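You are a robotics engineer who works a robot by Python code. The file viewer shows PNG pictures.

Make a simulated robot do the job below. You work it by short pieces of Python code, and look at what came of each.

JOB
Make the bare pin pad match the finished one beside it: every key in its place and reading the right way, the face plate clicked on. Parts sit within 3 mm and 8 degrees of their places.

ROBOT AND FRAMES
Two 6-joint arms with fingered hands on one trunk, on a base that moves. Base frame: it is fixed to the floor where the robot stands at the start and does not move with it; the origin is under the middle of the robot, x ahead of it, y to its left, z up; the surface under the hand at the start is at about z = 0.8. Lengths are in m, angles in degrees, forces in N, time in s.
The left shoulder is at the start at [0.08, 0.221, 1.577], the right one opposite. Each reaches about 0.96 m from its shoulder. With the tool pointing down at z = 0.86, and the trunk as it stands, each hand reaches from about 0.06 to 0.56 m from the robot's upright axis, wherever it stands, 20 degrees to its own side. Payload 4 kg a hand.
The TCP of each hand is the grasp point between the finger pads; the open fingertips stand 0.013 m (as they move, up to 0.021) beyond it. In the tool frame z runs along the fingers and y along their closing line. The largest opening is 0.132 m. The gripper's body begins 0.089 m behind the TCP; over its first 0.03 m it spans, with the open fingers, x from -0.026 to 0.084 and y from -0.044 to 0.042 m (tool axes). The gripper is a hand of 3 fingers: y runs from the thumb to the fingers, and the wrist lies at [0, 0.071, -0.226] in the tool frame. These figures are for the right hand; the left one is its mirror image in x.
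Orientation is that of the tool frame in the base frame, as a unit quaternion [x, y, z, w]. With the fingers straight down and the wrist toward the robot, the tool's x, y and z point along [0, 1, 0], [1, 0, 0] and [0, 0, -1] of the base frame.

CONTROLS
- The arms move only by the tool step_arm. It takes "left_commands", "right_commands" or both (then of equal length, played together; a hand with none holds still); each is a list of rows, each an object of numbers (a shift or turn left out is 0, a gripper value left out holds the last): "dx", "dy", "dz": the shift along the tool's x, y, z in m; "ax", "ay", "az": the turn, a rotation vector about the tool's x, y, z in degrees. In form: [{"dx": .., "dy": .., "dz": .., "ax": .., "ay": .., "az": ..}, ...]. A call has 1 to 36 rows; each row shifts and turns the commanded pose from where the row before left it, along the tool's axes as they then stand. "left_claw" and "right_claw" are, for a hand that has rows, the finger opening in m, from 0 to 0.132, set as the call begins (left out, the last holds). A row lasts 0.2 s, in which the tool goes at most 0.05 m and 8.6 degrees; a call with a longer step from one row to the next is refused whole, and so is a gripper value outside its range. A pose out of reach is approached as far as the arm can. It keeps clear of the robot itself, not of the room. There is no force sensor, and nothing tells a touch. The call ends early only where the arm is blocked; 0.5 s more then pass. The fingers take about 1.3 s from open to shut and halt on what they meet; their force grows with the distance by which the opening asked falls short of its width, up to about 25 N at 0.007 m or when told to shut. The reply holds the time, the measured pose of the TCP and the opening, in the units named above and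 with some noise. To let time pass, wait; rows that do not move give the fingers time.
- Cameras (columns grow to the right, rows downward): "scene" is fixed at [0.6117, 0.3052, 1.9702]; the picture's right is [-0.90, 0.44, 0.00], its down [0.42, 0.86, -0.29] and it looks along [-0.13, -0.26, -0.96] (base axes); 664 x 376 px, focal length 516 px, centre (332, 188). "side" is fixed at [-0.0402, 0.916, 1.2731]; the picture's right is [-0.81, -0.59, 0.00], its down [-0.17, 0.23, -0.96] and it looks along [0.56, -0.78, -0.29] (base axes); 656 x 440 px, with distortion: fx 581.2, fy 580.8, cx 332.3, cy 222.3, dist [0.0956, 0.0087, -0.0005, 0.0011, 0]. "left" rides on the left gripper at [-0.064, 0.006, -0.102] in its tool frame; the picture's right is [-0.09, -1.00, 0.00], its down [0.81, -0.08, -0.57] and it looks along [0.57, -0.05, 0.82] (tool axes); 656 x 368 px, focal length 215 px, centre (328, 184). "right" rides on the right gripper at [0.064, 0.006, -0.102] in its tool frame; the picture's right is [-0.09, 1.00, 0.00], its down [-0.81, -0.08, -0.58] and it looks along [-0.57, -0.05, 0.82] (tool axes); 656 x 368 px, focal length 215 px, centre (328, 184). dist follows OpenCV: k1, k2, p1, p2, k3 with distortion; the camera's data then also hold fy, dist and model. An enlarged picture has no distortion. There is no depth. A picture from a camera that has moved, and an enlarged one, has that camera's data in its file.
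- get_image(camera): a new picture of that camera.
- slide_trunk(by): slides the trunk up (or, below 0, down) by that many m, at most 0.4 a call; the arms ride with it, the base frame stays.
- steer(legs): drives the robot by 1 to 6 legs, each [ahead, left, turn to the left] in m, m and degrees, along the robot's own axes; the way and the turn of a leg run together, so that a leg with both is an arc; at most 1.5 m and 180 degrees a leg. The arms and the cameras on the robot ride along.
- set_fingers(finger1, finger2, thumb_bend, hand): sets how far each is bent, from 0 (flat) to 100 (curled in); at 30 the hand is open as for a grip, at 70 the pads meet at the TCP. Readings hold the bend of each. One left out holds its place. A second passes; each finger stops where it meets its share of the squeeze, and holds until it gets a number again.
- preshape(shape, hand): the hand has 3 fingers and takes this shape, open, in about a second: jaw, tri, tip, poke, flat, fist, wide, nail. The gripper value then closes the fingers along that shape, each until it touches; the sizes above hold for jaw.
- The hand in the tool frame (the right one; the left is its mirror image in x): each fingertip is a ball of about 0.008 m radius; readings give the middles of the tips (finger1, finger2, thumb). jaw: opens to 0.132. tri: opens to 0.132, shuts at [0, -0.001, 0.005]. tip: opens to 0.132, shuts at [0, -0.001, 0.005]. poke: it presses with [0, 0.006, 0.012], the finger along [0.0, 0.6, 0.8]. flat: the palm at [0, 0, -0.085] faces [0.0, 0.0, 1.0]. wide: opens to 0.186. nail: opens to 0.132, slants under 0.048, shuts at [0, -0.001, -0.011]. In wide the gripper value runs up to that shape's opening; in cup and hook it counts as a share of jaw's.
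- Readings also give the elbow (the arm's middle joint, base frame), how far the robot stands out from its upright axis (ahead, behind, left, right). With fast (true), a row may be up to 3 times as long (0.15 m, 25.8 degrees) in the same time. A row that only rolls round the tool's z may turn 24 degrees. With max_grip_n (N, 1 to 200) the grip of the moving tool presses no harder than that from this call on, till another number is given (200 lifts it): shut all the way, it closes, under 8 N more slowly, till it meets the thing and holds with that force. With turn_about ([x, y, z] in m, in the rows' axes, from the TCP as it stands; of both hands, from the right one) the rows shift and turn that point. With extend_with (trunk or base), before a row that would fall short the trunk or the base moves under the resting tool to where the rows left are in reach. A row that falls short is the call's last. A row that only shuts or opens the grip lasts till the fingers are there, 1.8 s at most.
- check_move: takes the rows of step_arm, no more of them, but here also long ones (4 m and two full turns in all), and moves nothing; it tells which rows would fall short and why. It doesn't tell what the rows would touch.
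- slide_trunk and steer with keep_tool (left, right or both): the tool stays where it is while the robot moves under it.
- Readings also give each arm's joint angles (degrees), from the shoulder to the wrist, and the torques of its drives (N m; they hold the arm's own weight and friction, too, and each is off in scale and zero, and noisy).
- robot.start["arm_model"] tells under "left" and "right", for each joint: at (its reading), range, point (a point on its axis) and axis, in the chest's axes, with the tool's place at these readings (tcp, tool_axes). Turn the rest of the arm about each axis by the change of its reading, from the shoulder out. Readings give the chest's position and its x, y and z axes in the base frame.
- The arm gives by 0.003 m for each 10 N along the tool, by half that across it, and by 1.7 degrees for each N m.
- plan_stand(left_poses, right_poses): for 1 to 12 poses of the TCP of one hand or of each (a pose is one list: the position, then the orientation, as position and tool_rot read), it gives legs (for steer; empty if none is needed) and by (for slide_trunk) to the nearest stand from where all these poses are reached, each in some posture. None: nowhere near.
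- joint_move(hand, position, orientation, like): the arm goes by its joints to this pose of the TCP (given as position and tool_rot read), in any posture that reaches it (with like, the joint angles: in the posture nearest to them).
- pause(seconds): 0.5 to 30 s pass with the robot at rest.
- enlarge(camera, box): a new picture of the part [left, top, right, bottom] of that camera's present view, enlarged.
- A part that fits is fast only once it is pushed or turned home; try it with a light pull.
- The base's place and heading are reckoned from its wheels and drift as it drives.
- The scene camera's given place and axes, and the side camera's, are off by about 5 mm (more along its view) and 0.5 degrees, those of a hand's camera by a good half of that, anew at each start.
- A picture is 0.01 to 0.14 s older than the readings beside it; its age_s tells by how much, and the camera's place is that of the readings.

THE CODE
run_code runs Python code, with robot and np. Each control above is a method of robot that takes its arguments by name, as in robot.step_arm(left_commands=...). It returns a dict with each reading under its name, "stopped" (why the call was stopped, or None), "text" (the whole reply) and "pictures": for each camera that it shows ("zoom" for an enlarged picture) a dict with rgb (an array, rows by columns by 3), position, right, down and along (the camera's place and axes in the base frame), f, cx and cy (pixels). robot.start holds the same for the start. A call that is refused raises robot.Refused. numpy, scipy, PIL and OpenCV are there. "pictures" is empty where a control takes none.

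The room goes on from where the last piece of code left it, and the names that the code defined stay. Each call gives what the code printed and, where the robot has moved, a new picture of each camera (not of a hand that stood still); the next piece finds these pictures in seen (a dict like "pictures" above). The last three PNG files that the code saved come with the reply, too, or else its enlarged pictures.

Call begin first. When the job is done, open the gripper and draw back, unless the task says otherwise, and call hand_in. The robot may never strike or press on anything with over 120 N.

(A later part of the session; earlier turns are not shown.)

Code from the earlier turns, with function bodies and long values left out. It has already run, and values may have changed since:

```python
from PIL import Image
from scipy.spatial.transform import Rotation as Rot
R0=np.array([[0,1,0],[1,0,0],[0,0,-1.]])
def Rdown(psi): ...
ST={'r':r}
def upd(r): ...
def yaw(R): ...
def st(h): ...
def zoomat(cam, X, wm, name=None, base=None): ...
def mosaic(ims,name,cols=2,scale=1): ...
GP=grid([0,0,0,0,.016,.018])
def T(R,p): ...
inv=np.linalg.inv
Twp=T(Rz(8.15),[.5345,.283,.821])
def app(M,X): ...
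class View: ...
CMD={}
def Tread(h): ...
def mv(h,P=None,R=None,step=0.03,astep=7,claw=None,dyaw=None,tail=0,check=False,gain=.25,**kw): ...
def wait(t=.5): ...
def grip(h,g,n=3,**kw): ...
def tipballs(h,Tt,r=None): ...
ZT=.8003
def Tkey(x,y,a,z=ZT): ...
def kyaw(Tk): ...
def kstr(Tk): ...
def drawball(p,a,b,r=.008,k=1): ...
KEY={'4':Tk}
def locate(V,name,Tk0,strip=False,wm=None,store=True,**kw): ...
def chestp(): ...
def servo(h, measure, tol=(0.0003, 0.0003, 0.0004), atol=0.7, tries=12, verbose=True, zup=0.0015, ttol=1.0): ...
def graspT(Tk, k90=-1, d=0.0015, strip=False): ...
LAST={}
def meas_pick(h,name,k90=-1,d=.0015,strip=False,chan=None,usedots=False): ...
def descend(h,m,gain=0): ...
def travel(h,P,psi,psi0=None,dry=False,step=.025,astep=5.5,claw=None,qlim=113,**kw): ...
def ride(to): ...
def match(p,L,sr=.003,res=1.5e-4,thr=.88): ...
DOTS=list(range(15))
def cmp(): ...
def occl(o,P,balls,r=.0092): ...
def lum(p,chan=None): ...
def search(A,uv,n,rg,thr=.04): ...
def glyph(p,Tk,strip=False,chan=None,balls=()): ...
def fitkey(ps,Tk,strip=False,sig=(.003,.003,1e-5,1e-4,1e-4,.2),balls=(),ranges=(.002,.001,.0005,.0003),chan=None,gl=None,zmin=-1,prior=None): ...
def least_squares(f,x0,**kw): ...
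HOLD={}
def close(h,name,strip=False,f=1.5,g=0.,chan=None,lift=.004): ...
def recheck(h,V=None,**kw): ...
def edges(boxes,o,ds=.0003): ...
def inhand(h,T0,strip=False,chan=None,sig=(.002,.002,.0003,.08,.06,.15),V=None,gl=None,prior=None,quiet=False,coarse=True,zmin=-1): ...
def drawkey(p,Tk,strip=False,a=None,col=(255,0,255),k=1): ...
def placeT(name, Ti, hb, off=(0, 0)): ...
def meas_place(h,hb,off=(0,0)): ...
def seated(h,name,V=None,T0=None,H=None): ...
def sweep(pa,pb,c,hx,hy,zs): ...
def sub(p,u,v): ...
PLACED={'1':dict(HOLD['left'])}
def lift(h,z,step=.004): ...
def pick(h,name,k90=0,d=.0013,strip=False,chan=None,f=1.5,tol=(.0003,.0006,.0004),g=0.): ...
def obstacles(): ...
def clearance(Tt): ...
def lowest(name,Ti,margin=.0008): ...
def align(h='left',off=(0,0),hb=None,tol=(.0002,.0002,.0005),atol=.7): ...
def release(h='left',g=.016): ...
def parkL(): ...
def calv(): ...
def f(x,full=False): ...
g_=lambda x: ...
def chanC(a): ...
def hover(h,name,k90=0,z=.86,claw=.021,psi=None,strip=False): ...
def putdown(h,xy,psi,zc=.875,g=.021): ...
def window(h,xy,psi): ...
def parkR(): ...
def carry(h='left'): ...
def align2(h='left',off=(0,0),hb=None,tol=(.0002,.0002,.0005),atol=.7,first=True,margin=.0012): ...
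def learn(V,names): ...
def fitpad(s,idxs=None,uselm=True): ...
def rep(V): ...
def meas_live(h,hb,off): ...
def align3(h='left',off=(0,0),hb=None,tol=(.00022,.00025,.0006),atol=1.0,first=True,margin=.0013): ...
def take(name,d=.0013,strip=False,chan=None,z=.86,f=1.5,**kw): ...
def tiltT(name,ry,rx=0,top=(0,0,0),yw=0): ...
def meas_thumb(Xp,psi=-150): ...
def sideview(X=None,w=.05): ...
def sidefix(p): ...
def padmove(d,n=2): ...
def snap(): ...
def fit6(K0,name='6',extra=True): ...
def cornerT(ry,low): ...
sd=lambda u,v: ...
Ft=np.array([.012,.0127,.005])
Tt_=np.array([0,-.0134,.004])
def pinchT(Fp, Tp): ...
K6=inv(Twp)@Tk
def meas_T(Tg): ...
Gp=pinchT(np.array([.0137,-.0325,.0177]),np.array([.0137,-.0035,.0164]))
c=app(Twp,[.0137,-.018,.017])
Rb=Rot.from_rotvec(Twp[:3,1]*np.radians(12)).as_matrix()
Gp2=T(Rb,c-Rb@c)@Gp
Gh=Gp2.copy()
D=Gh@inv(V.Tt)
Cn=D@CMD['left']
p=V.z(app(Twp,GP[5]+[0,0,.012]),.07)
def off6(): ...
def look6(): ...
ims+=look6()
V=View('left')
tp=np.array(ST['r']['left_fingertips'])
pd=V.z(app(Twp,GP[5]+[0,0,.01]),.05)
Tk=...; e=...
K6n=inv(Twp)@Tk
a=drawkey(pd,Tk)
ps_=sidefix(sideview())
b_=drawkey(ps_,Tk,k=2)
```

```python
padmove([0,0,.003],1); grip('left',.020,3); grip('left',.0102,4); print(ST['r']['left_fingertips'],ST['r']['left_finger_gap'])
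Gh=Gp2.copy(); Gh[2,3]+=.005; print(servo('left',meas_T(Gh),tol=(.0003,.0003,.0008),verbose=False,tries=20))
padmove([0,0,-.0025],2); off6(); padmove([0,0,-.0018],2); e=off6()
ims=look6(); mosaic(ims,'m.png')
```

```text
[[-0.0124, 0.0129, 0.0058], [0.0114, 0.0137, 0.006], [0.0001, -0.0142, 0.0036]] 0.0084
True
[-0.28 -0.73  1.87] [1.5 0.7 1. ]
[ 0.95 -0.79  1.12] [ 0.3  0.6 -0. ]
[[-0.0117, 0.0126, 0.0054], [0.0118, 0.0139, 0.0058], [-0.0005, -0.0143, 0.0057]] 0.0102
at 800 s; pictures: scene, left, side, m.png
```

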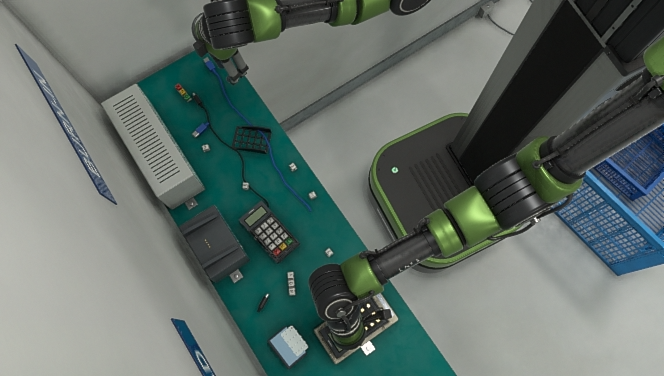

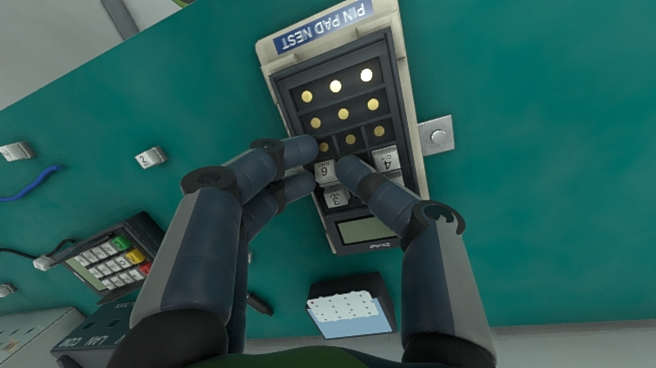

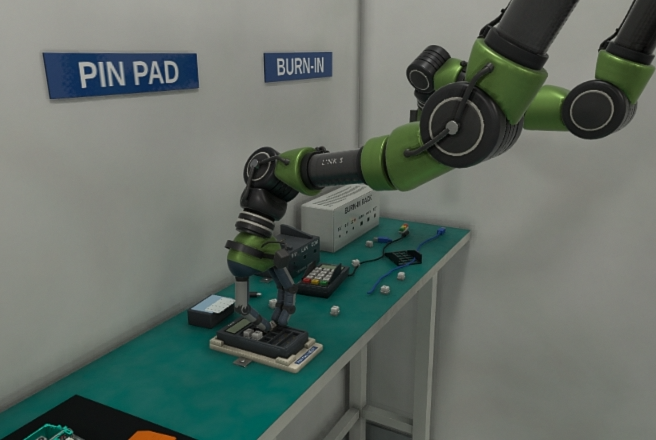

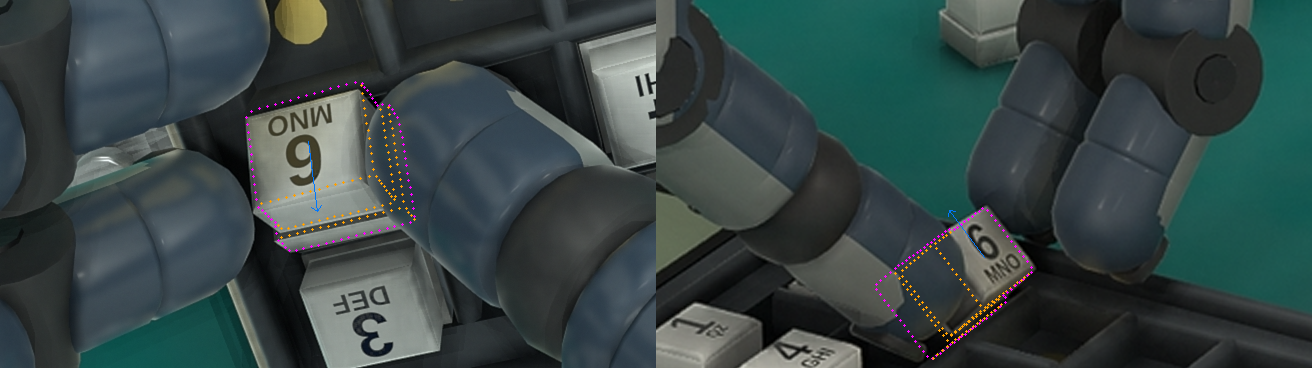

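```python
grip('left',.006,6,max_grip_n=2.5); wait(); ims=look6()
padmove([0,0,.004],4); ims+=look6()
mosaic(ims,'m.png')
```

```text
[[-0.0112, 0.0106, 0.0045], [0.0118, 0.0139, 0.0058], [0.0006, -0.0106, 0.0046]] 0.0092
[[-0.0112, 0.0106, 0.0045], [0.0114, 0.0128, 0.0051], [0.0006, -0.0106, 0.0046]] 0.0093
at 804 s; pictures: scene, left, side, m.png
```

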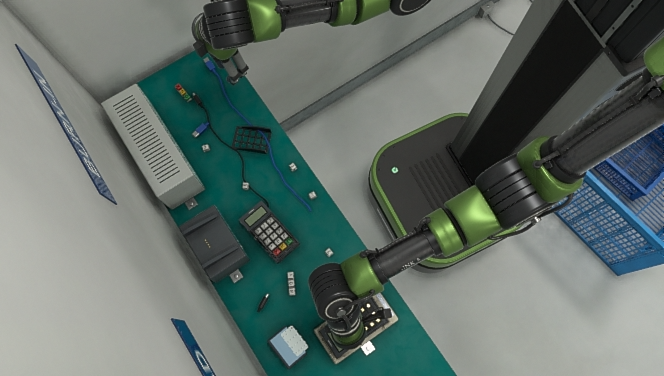

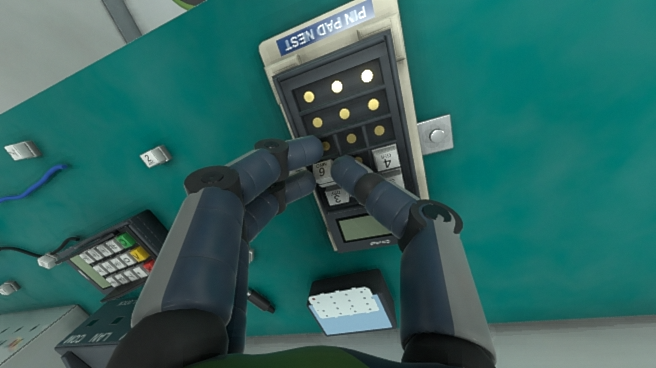

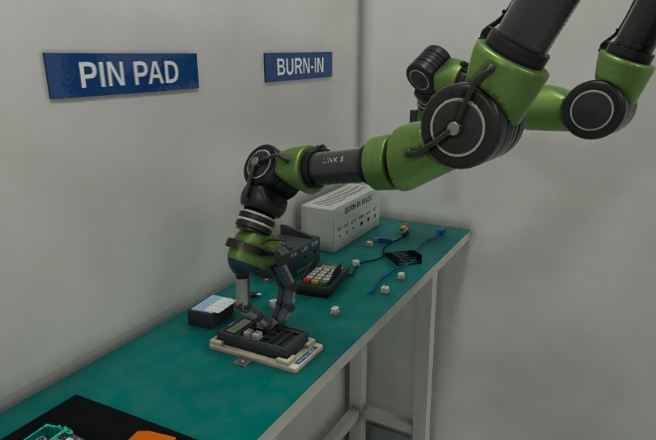

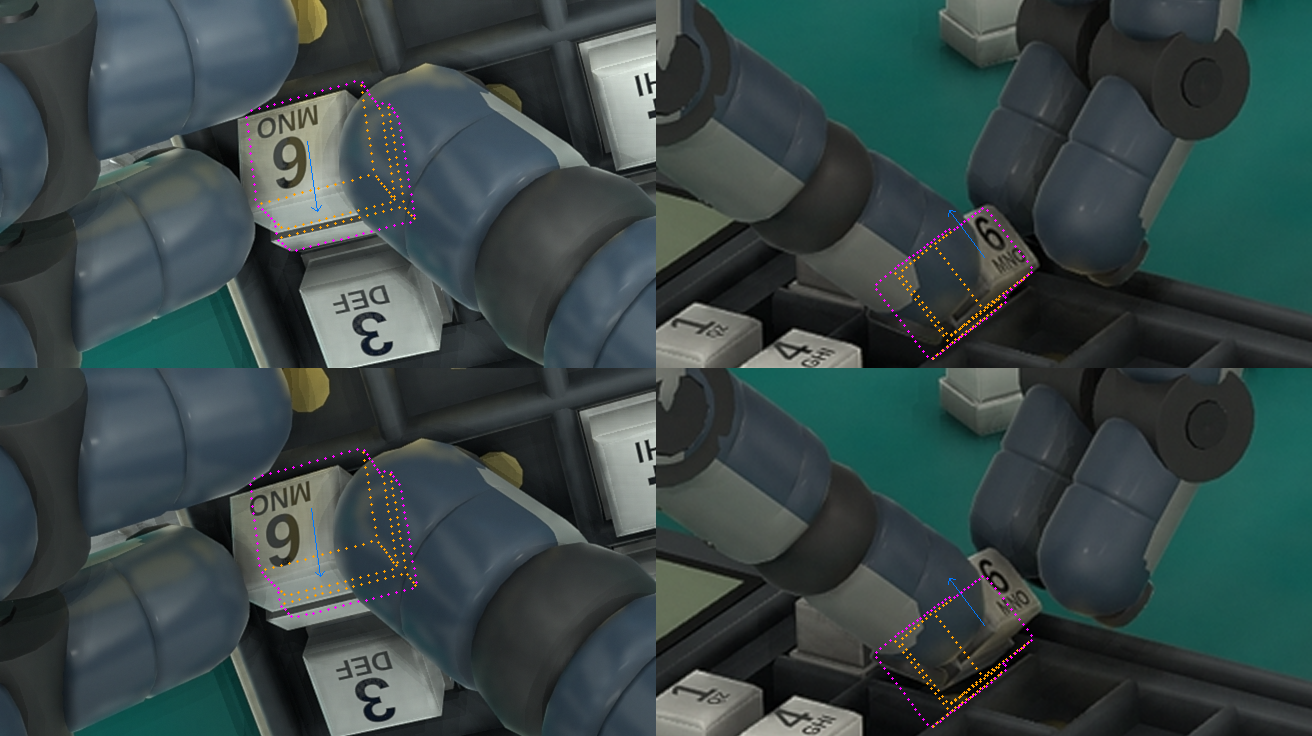

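```python
padmove([0,0,.016],8); V=View('left')
Tg=Twp@T(np.eye(3),[.001,-.002,.020])@K6; p=V.z(app(Tg,[0,0,.007]),.05); best=None
for dx in (-.001,0,.001):
  for dy in (-.001,0,.001):
    Tk,e=fitkey(p,Twp@T(np.eye(3),[dx,dy,0])@inv(Twp)@Tg,sig=(.003,.003,.0007,.1,.1,.2),gl=PLACED['6']['gl'],balls=tipballs('left',V.Tt),ranges=(.001,.0006,.0004,.0003))
    if best is None or e[1]/e[2]>best[1][1]/best[1][2]: best=(Tk,e)
Tk,e=best; print(kstr(inv(Twp)@Tk),e); Ti6=inv(V.Tt)@Tk; a=drawkey(p,Tk)
C=CMD['left']; mv('left',[.535,.185,C[2,3]],step=.008,gain=0)
C=CMD['left']; c=app(C@Ti6,[0,0,.007]); Rb=Rot.from_rotvec(Twp[:3,1]*np.radians(18)).as_matrix(); Cn=T(Rb,c-Rb@c)@C
mv('left',Cn[:3,3]+[0,0,-.02],Cn[:3,:3],step=.005,astep=3,gain=0,check=True); wait()
V=View('left'); Tk=V.Tt@Ti6; p=V.z(app(Tk,[0,0,.007]),.05); ps_=sidefix(sideview(Tk[:3,3]))
print(kstr(Tk),np.round(app(Tk,[[a_*.00635,b_*.00735,0] for a_ in(1,-1) for b_ in(1,-1)]),4),app(V.Tt,np.array(ST['r']['left_fingertips'])))
mosaic([a,drawkey(p,Tk),drawkey(ps_,Tk,k=2)[250:618,350:1006]],'m.png')
```

```text
[ 19.19 -19.    24.31] yaw -4.2 tilt [-39.6  -8.1] (0.022, 161, 196)
[544.3  181.85 825.  ] yaw 5.0 tilt [-24.6 -11.5] [[0.5488 0.1895 0.8289]
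 [0.5511 0.1752 0.8268]
 [0.5375 0.1885 0.8232]
 [0.5398 0.1742 0.8211]] [[0.5271 0.1771 0.8487]
 [0.5458 0.1682 0.8395]
 [0.5414 0.1935 0.8381]]
at 812 s; pictures: scene, left, side, m.png
```

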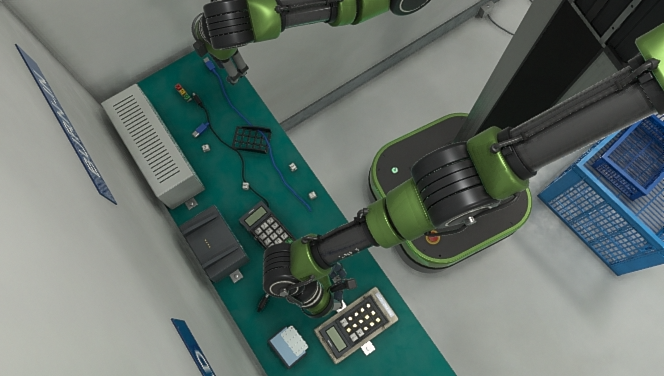

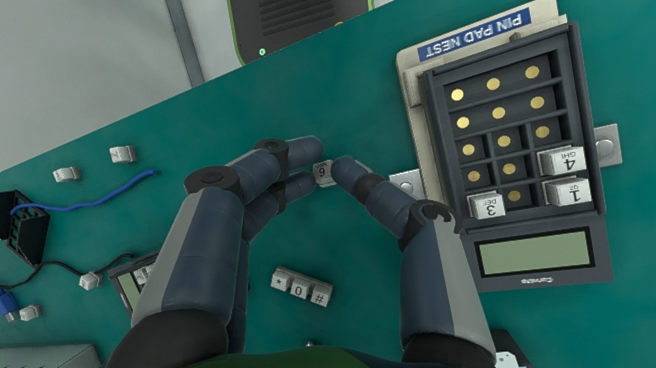

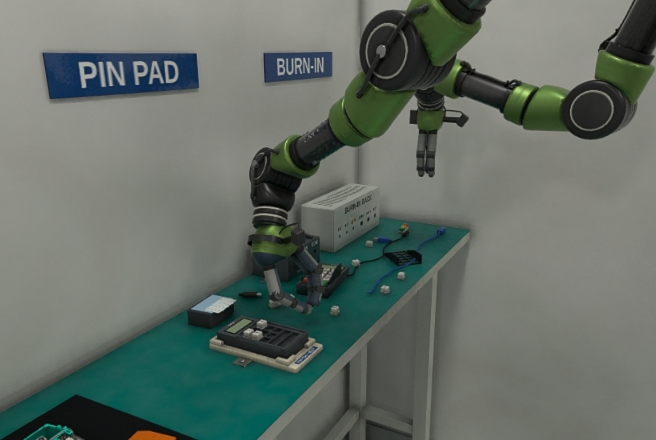

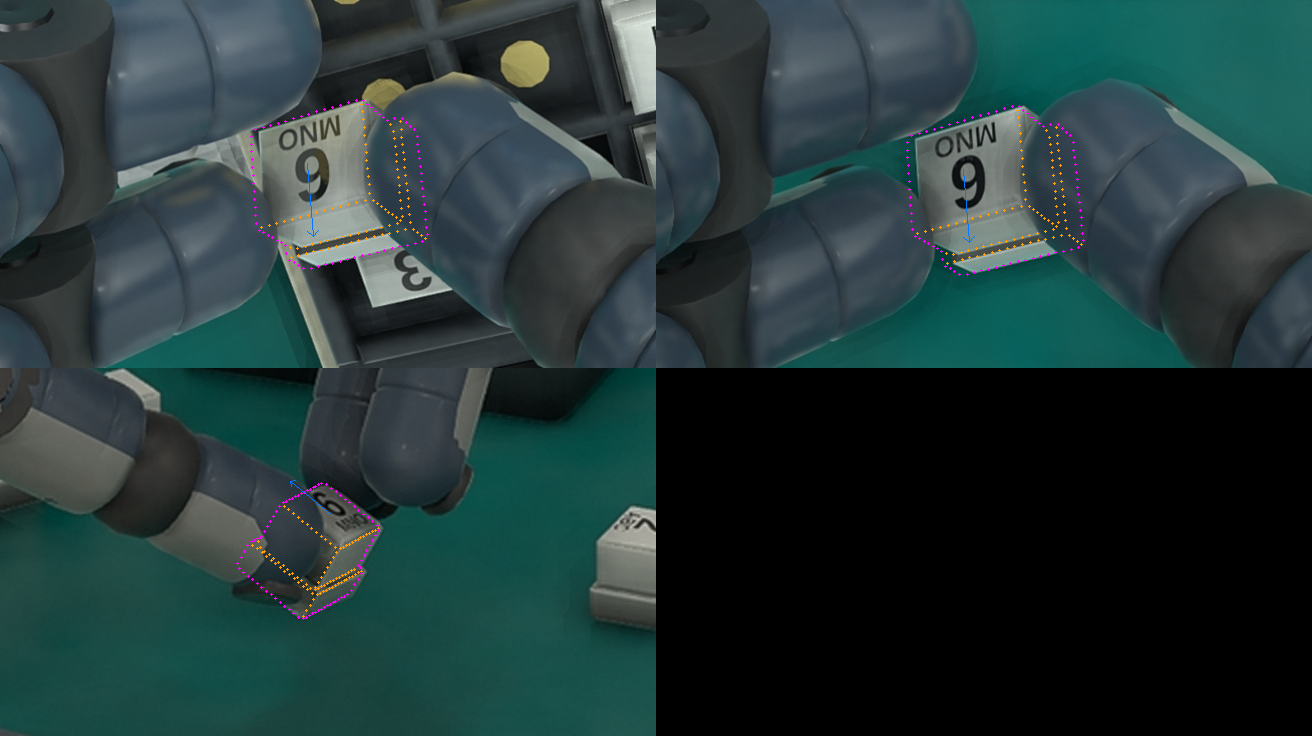

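```python
st('left'); ride(chestp()[2]-.012); V=View('left'); zl=app(V.Tt@Ti6,[[a_*.00635,b_*.00735,0] for a_ in(1,-1) for b_ in(1,-1)])[:,2].min(); print(zl,V.n)
mv('left',CMD['left'][:3,3]+[0,0,ZT+.0004-zl],step=.002,gain=0,check=True); wait()
grip('left',.020,4); wait(); lift('left',CMD['left'][2,3]+.02,.005); wait()
V=View('left'); Tk,a=locate(V,'6',Tkey(.546,.183,5),ranges=(.004,.002,.001,.0005,.0003)); Image.fromarray(a).save('z0.png')
del PLACED['6']; DOTS.append(5)
```

```text
left [0.5389 0.1844 0.8461] yaw -101.82 z [-0.4707 -0.1474 -0.8699] gap 0.0093 q [-7.3, 41.4, 0.0, 18.4, -27.9, -80.2, -96.9] chest [0.0051, -0.0002, 1.5241] t 811.8
0.8089809951065996 (9, 5)
Traceback (most recent call last):
  File "code96", line 3, in <module>
    mv('left',CMD['left'][:3,3]+[0,0,ZT+.0004-zl],step=.002,gain=0,check=True); wait()
    ~~^^^^^^^^^^^^^^^^^^^^^^^^^^^^^^^^^^^^^^^^^^^^^^^^^^^^^^^^^^^^^^^^^^^^^^^^
  File "code20", line 13, in mv
    if 'every row is in reach' not in t: raise Exception(t)
                                         ^^^^^^^^^^^^^^^^^^
Exception: left hand would fall short: row 4 (row 4: the arm is stretched; short by 0.003 m and 0.0 degrees; the last pose is in reach with the trunk moved by -0.1 m; with extend_with the robot looks for a place from which the rows are in reach)
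left fingertips at the last pose, as now bent (base frame): [[0.524, 0.178, 0.831], [0.543, 0.168, 0.821], [0.538, 0.194, 0.821]]
at 813 s; pictures: scene, right, left, side, 2319_zoom.png, 2320_zoom.png
```

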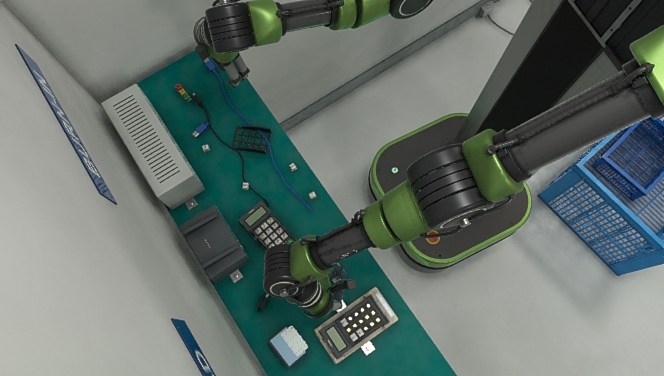

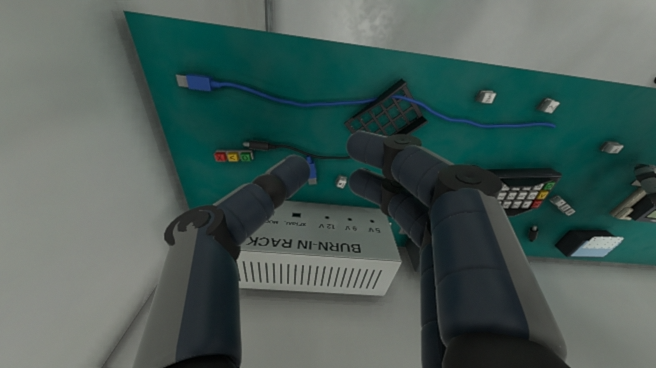

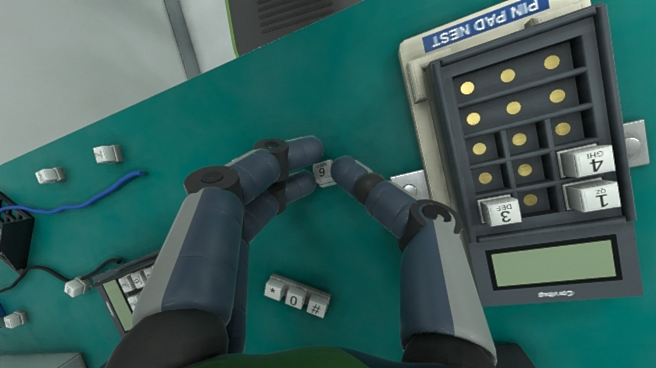

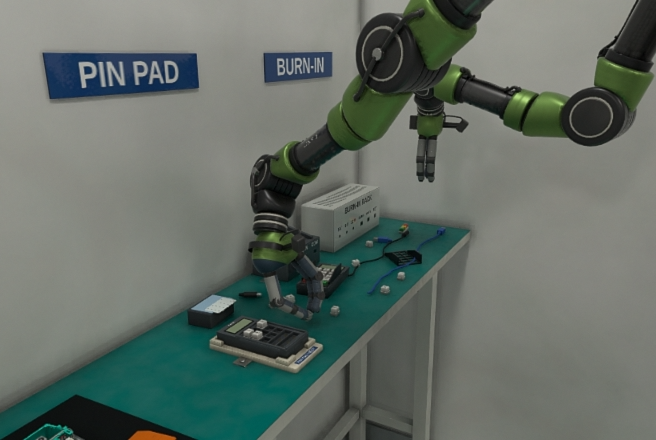

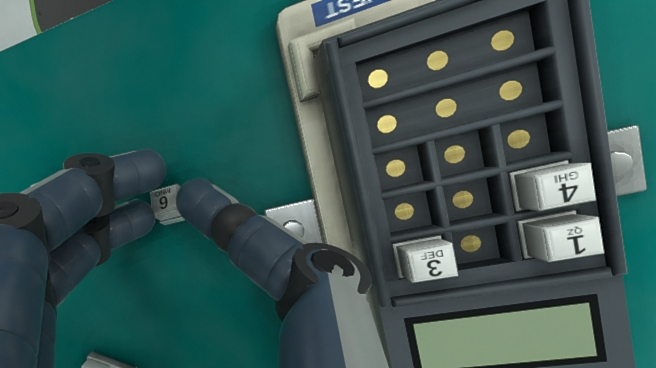

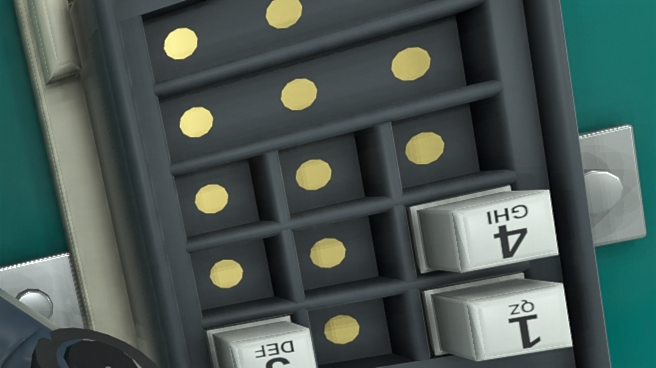

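```python
ride(chestp()[2]-.008); wait(); V=View('left'); zl=app(V.Tt@Ti6,[[a_*.00635,b_*.00735,0] for a_ in(1,-1) for b_ in(1,-1)])[:,2].min(); print(zl,V.n)
assert zl<.8025
grip('left',.020,4); wait(); lift('left',CMD['left'][2,3]+.02,.005); wait()
V=View('left'); Tk,a=locate(V,'6',Tkey(.546,.183,5),ranges=(.004,.002,.001,.0005,.0003)); Image.fromarray(a).save('z0.png')
del PLACED['6']; DOTS.append(5)
```

```text
0.8013492243815123 (9, 4)
6 [545.84 182.38 800.3 ] yaw 4.9 tilt [-0. -0.] (0.022, 143, 143)
at 819 s; pictures: scene, right, left, side, z0.png
```

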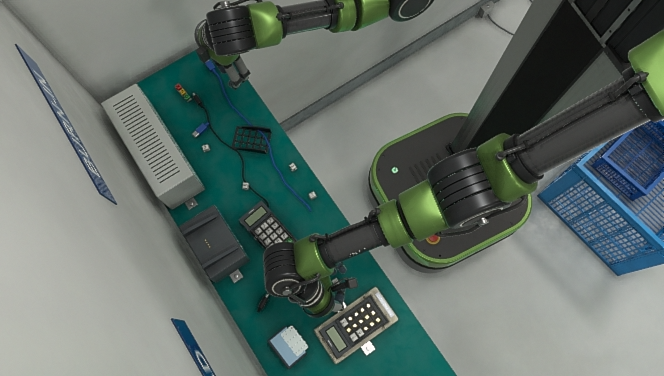

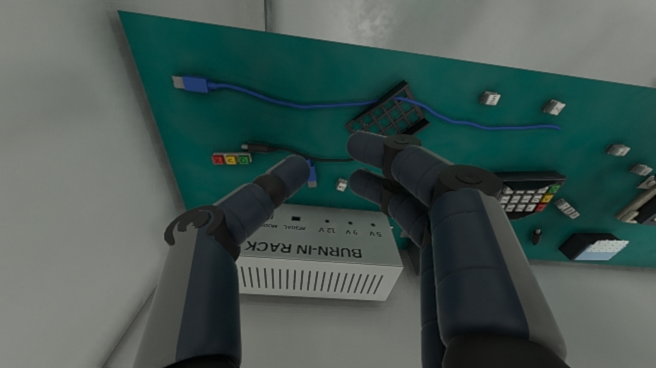

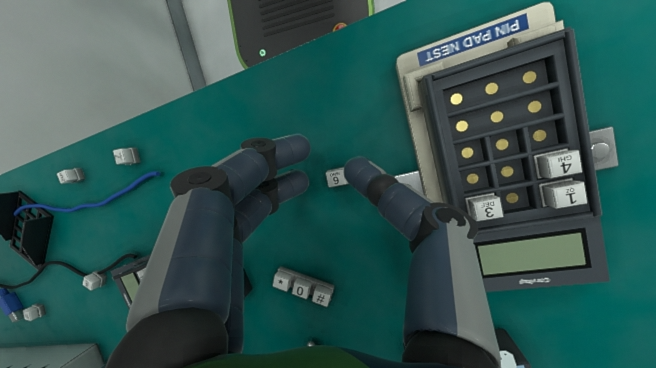

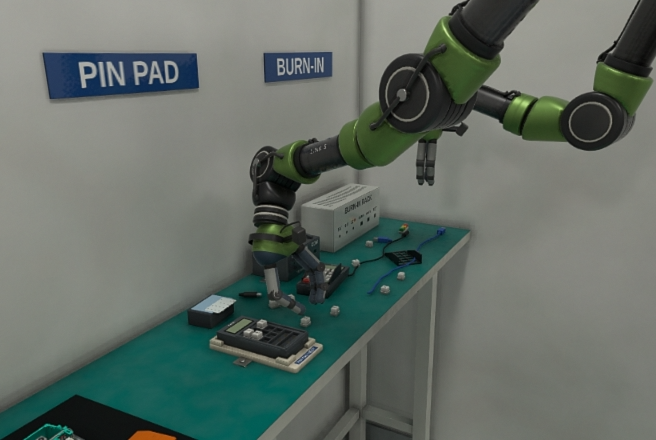

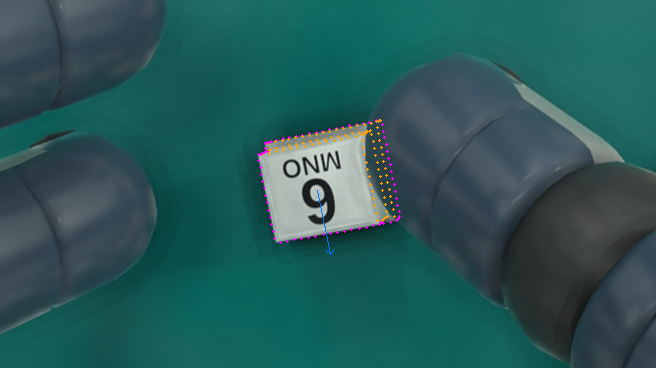

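```python
C=CMD['left']; mv('left',[.545,.183,.855],Rdown(-95),step=.01,astep=5,check=True,gain=0)
print(window('left',KEY['6'][:2,3],5),chestp())
travel('left',[.545,.183,.843],-55,claw=.02); ride(1.495); G=graspT(KEY['6'],0); travel('left',np.r_[G[:2,3],.829],yaw(G[:3,:3])); wait()
LOG=[]
def trial(name,f,g,rel,label,dy=0.,hgt=.006,d=.0013):
    h='left'; grip(h,.020,3)
    m0=meas_pick(h,name,k90=0,d=d)
    def m():
        a,b=m0(); b[:3,3]-=b[:3,1]*dy; return a,b
    descend(h,m); servo(h,m,tol=(.0003,.0004,.0004),tries=20,verbose=False)
    V=LAST['V']; Ti0=inv(V.Tt)@LAST['Tk']; gl=glyph(LAST['p'],LAST['Tk'],False,None,tipballs(h,V.Tt))
    grip(h,g,6,max_grip_n=f); mv(h,CMD[h][:3,3]+[0,0,hgt],step=.002); wait()
    Ti,a=inhand(h,Ti0,gl=gl,prior=Ti0,quiet=True); e1=LAST['e']; tips=np.array(ST['r']['left_fingertips']); bend=ST['r']['left_bend']; t0=ST['r']['clock']
    rel(); t1=ST['r']['clock']; wait()
    Tg=Ti0.copy(); Tg[2,3]+=hgt; V=View(h,False); p=V.z(app(V.Tt@Tg,[0,0,.007]),.05)
    Tk,e=fitkey(p,V.Tt@Tg,sig=(.004,.004,.001,.002,.002,.3),balls=tipballs(h,V.Tt),gl=gl,ranges=(.003,.002,.001,.0005,.0003)); Tj=inv(V.Tt)@Tk
    KEY[name]=Tkey(*Tk[:2,3],kyaw(Tk)); yw=lambda M:np.degrees(np.arctan2((R0@M[:3,:3])[1,0],(R0@M[:3,:3])[0,0]))
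    c0,c1,c2=[app(M,[0,0,.006])*1000 for M in(Ti0,Ti,Tj)]
    print('%-10s pre %s held %s tilt %s yaw %.1f | land-held %s dyaw %.1f | tips y %s bend %s dt %.1f'%(label,np.round(c0,2),np.round(c1,2),np.round(np.degrees(Ti[:2,2]),1),yw(Ti),np.round(c2-c1,2),yw(Tj)-yw(Ti),np.round(tips[:,1]*1000,1),bend,t1-t0),e1[1:],e[1:])
    LOG.append((label,c0,c1,c2,Ti,Tj))
def relF(db=4):
    b=ST['r']['left_bend']; upd(robot.set_fingers(finger1=b[0]-db,finger2=b[1]-db,thumb_bend=b[2]-db,hand='left'))
def relT(db=5):
    b=ST['r']['left_bend']; upd(robot.set_fingers(thumb_bend=b[2]-db,hand='left'))
relG=lambda:grip('left',.016,3)
trial('6',1.5,0,relG,'F1.5 open'); trial('6',1.5,0,relF,'F1.5 setf'); trial('6',1.5,0,relT,'F1.5 thumb')
```

```text
(0.67, 0.7) [ 0.0046 -0.      1.5047]
F1.5 open  pre [0.34 1.04 9.64] held [ 0.03 -0.87  9.69] tilt [1.5 3. ] yaw 4.2 | land-held [ 0.26 -0.11  4.99] dyaw -4.3 | tips y [  9.5  10.  -14. ] bend [69.0, 69.0, 67.0] dt 1.3 (236, 238) (364, 367)
F1.5 setf  pre [-0.91  0.31  9.68] held [-0.63 -0.16  9.63] tilt [-0.6  0.9] yaw -7.2 | land-held [-0.47  0.11  7.1 ] dyaw -2.7 | tips y [ 10.1   9.4 -12.6] bend [68.0, 69.0, 67.0] dt 0.8 (194, 196) (295, 297)
F1.5 thumb pre [-0.2   1.17  9.82] held [-0.33 -0.31  9.76] tilt [1.2 1.4] yaw 0.2 | land-held [-0.2  -1.44  5.41] dyaw 1.8 | tips y [ 10.8   9.8 -13.2] bend [68.0, 69.0, 68.0] dt 1.1 (213, 221) (302, 307)
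at 889 s; pictures: scene, right, left, side, 2486_zoom.png, 2491_zoom.png, 2495_zoom.png
```

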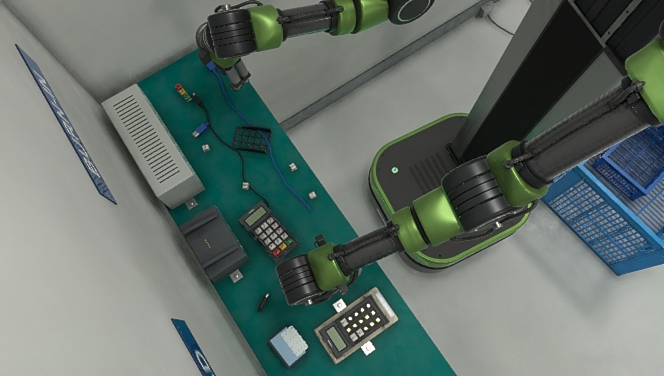

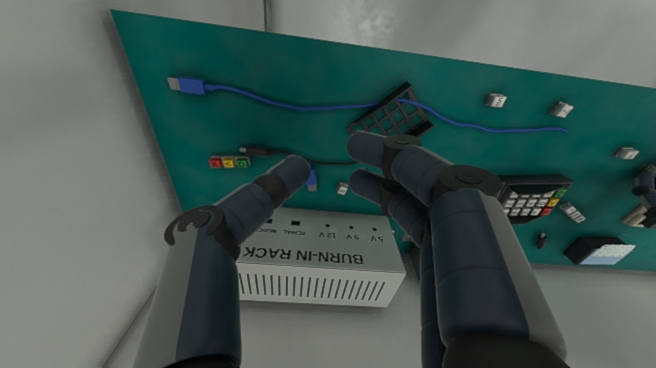

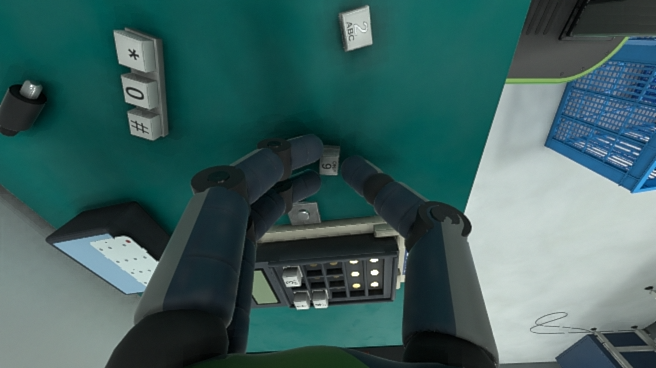

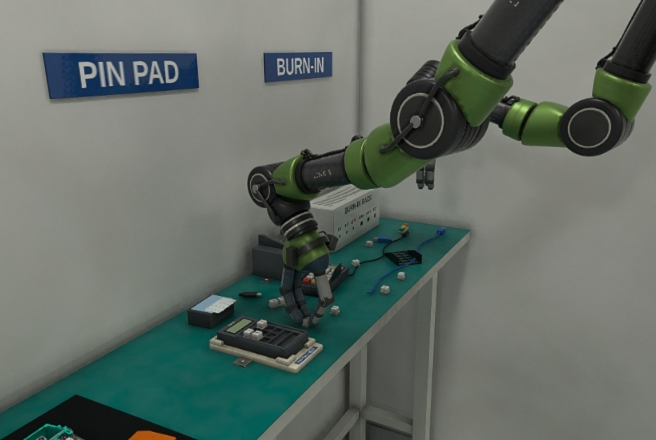

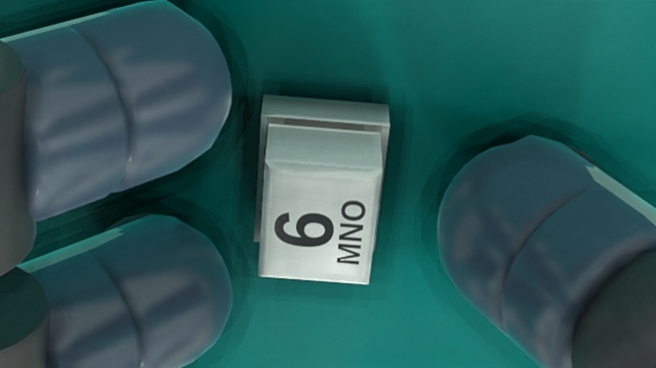

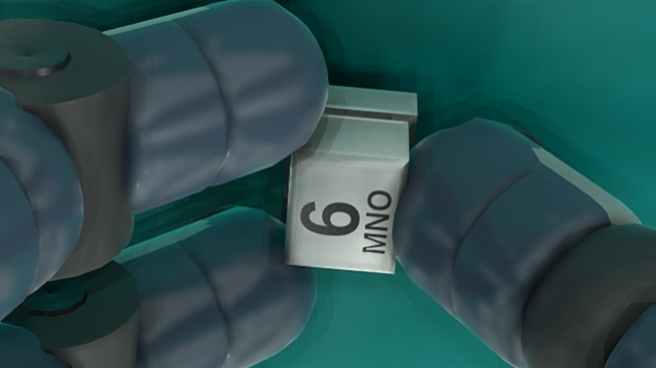

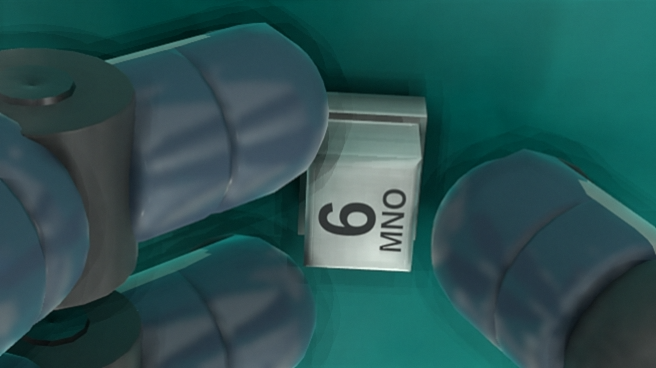

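```python
import inspect
print(KEY)
print(st('left'))
```

```text
{'4': array([[-0.6628, -0.7488,  0.    ,  0.5826],
       [ 0.7488, -0.6628, -0.    ,  0.1969],
       [ 0.    ,  0.    ,  1.    ,  0.799 ],
       [ 0.    ,  0.    ,  0.    ,  1.    ]]), '1': array([[ 0.8556, -0.5176, -0.    ,  0.5784],
       [ 0.5176,  0.8556, -0.    ,  0.1425],
       [ 0.    ,  0.    ,  1.    ,  0.7993],
       [ 0.    ,  0.    ,  0.    ,  1.    ]]), '6': array([[ 0.9988,  0.0489,  0.    ,  0.5395],
       [-0.0489,  0.9988, -0.    ,  0.1821],
       [-0.    ,  0.    ,  1.    ,  0.8003],
       [ 0.    ,  0.    ,  0.    ,  1.    ]]), 's': array([[-0.9421, -0.3355,  0.    ,  0.6357],
       [ 0.3355, -0.9421, -0.    ,  0.1419],
       [ 0.    ,  0.    ,  1.    ,  0.8003],
       [ 0.    ,  0.    ,  0.    ,  1.    ]]), '2': array([[-0.9727,  0.2321,  0.    ,  0.5295],
       [-0.2321, -0.9727,  0.    ,  0.1159],
       [ 0.    ,  0.    ,  1.    ,  0.8003],
       [ 0.    ,  0.    ,  0.    ,  1.    ]]), '5': array([[-0.9839,  0.179 ,  0.    ,  0.5133],
       [-0.179 , -0.9839, -0.    , -0.1067],
       [-0.    ,  0.    ,  1.    ,  0.8003],
       [ 0.    ,  0.    ,  0.    ,  1.    ]]), '8': array([[ 0.8449,  0.5349, -0.    ,  0.6332],
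       [-0.5349,  0.8449,  0.    , -0.1136],
       [ 0.    , -0.    ,  1.    ,  0.8003],
       [ 0.    ,  0.    ,  0.    ,  1.    ]]), '7': array([[ 0.0203,  0.9998,  0.    ,  0.5032],
       [-0.9998,  0.0203,  0.    , -0.0223],
       [ 0.    , -0.    ,  1.    ,  0.8003],
       [ 0.    ,  0.    ,  0.    ,  1.    ]]), '9': array([[-0.1169,  0.9931,  0.    ,  0.6806],
       [-0.9931, -0.1169, -0.    , -0.2449],
       [-0.    , -0.    ,  1.    ,  0.8003],
       [ 0.    ,  0.    ,  0.    ,  1.    ]]), '3': array([[-0.3809, -0.9246,  0.    ,  0.5353],
       [ 0.9246, -0.3809, -0.    ,  0.0501],
       [ 0.    , -0.    ,  1.    ,  0.7995],
       [ 0.    ,  0.    ,  0.    ,  1.    ]]), 'c': array([[-0.9702,  0.2423, -0.    ,  0.6756],
       [-0.2423, -0.9702,  0.    , -0.4092],
       [-0.    ,  0.    ,  1.    ,  0.8003],
       [ 0.    ,  0.    ,  0.    ,  1.    ]])}
left [0.5414 0.1827 0.821 ] yaw -4.78 z [ 0.0001  0.0028 -1.    ] gap 0.0151 q [-4.9, 29.0, 0.0, 44.0, -0.1, -112.8, 0.1] chest [0.0044, -0.0001, 1.4954] t 888.5
None
at 889 s; pictures: none, as the robot has not moved
```

```python
def trial2(name,d,f=1.5,g=0.,dy=0.,hgt=.003,hold=(5,15),rel=relG):
    h='left'; grip(h,.020,3)
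    m0=meas_pick(h,name,k90=0,d=d)
    def m():
        a,b=m0(); b[:3,3]-=b[:3,1]*dy; return a,b
    descend(h,m); servo(h,m,tol=(.0003,.0004,.0004),tries=20,verbose=False)
    V=LAST['V']; Ti0=inv(V.Tt)@LAST['Tk']; gl=glyph(LAST['p'],LAST['Tk'],False,None,tipballs(h,V.Tt))
    print('pre top',np.round(app(Ti0,[0,0,.0123])*1000,2))
    grip(h,g,6,max_grip_n=f); print(ST['r']['left_finger_gap'],ST['r']['left_fingertips'])
    mv(h,CMD[h][:3,3]+[0,0,hgt],step=.002); wait(); ims=[]
    Ti,a=inhand(h,Ti0,gl=gl,prior=Ti0); ims.append(a)
    for t in hold:
        wait(t); Ti,a=inhand(h,Ti,gl=gl,prior=Ti0); print('   ',ST['r']['left_fingertips'])
    ims.append(a); ps,_=zoomat('side',app(LAST['Tk'],[0,0,.012]),.07); ims.append(ps['rgb'])
    HOLD[h]=dict(name=name,Ti=Ti,Ti0=Ti0,gl=gl,strip=False,chan=None)
    mosaic(ims,'m.png')
trial2('6',-.002)
```

```text
pre top [-0.23  1.48  6.57]
0.0072 [[-0.0122, 0.0104, 0.0054], [0.0117, 0.0108, 0.0056], [-0.0003, -0.0125, 0.0045]]
in hand: top [-0.06  0.28  6.53] bot [-0.06  0.89 18.81] yaw -1.1 tilt [ 0.  -2.8] (0.007, 209, 211) gap 0.0072
in hand: top [-0.05  0.28  6.51] bot [-0.06  0.89 18.79] yaw -1.0 tilt [ 0.1 -2.9] (0.007, 209, 211) gap 0.0072
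    [[-0.0122, 0.0104, 0.0054], [0.0117, 0.0108, 0.0056], [-0.0003, -0.0125, 0.0045]]
in hand: top [-0.05  0.28  6.51] bot [-0.07  0.9  18.79] yaw -1.0 tilt [ 0.1 -2.9] (0.007, 209, 211) gap 0.0072
    [[-0.0122, 0.0104, 0.0054], [0.0117, 0.0108, 0.0056], [-0.0003, -0.0125, 0.0045]]
at 918 s; pictures: scene, left, side, m.png
```

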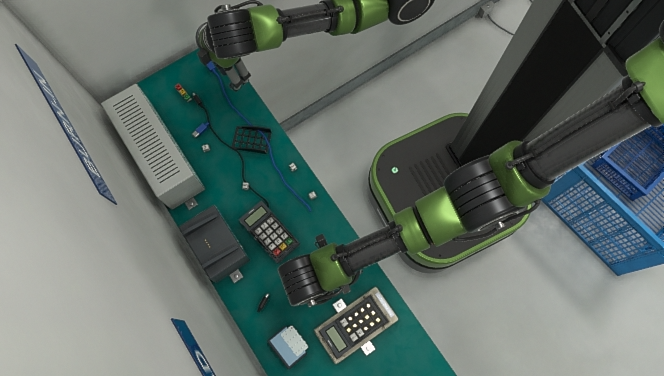

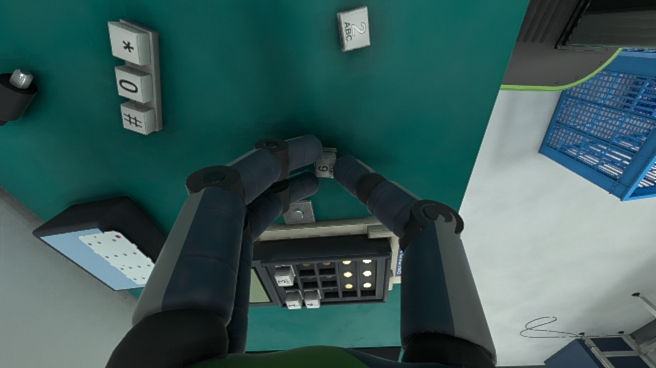

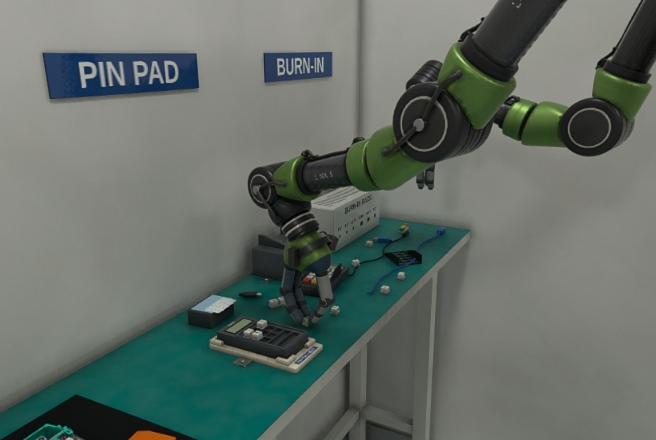

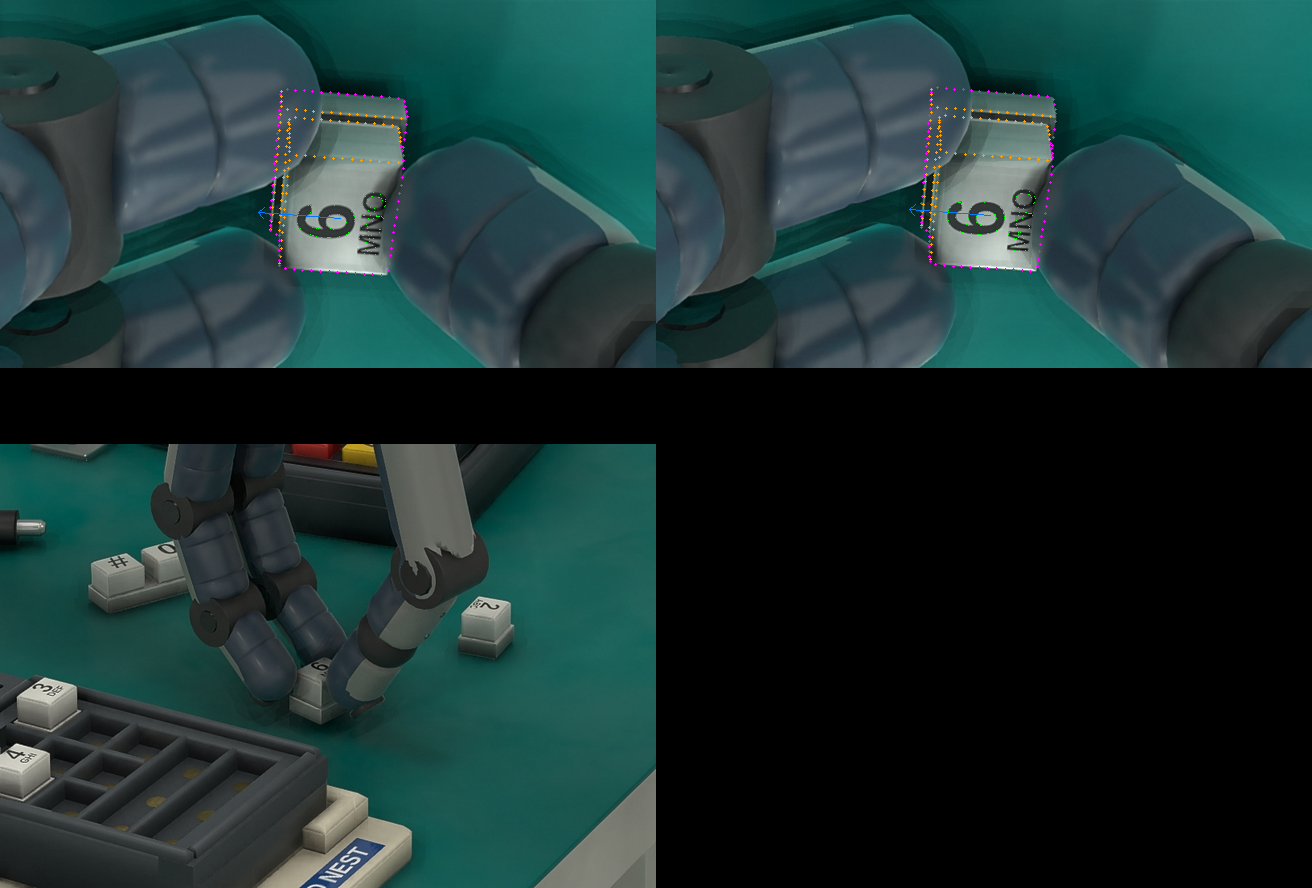

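```python
def drop2(hgt=.003,rel=relG):
    h='left'; H=HOLD[h]; Ti=H['Ti']; name=H['name']
    rel(); wait()
    V=View(h,False); Tg=V.Tt@Ti; Tg=Tkey(*app(Tg,[0,0,.006])[:2],kyaw(Tg)); p=V.z(app(Tg,[0,0,.007]),.05)
    Tk,e=fitkey(p,Tg,sig=(.004,.004,.0003,.002,.002,.3),balls=tipballs(h,V.Tt),gl=H['gl'],ranges=(.003,.002,.001,.0005,.0003)); Tj=inv(V.Tt)@Tk
    KEY[name]=Tkey(*Tk[:2,3],kyaw(Tk)); yw=lambda M:np.degrees(np.arctan2((R0@M[:3,:3])[1,0],(R0@M[:3,:3])[0,0]))
    print('land-held',np.round((app(Tj,[0,0,.004])-app(Ti,[0,0,.004]))*1000,2),'dyaw %.1f'%(yw(Tj)-yw(Ti)),e)
drop2()
trial2('6',-.004)
```

```text
land-held [-0.21  0.3   2.  ] dyaw -0.0 (0.02, 328, 331)
pre top [-0.19  1.15  8.43]
0.004 [[-0.0125, 0.0109, 0.0047], [0.0121, 0.0105, 0.0043], [-0.0003, -0.0116, 0.0042]]
in hand: top [-0.41  0.58  8.5 ] bot [-0.37  1.04 20.79] yaw -1.8 tilt [-0.2 -2.1] (0.012, 199, 207) gap 0.0038
in hand: top [-0.4   0.58  8.5 ] bot [-0.37  1.04 20.79] yaw -1.7 tilt [-0.1 -2.1] (0.01, 198, 208) gap 0.0038
    [[-0.0125, 0.0109, 0.0047], [0.0121, 0.0105, 0.0043], [-0.0003, -0.0116, 0.0042]]
in hand: top [-0.4   0.58  8.49] bot [-0.38  1.05 20.78] yaw -1.7 tilt [-0.1 -2.2] (0.011, 198, 207) gap 0.0038
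    [[-0.0125, 0.0109, 0.0047], [0.0121, 0.0105, 0.0043], [-0.0003, -0.0116, 0.0042]]
at 951 s; pictures: scene, left, side, m.png
```

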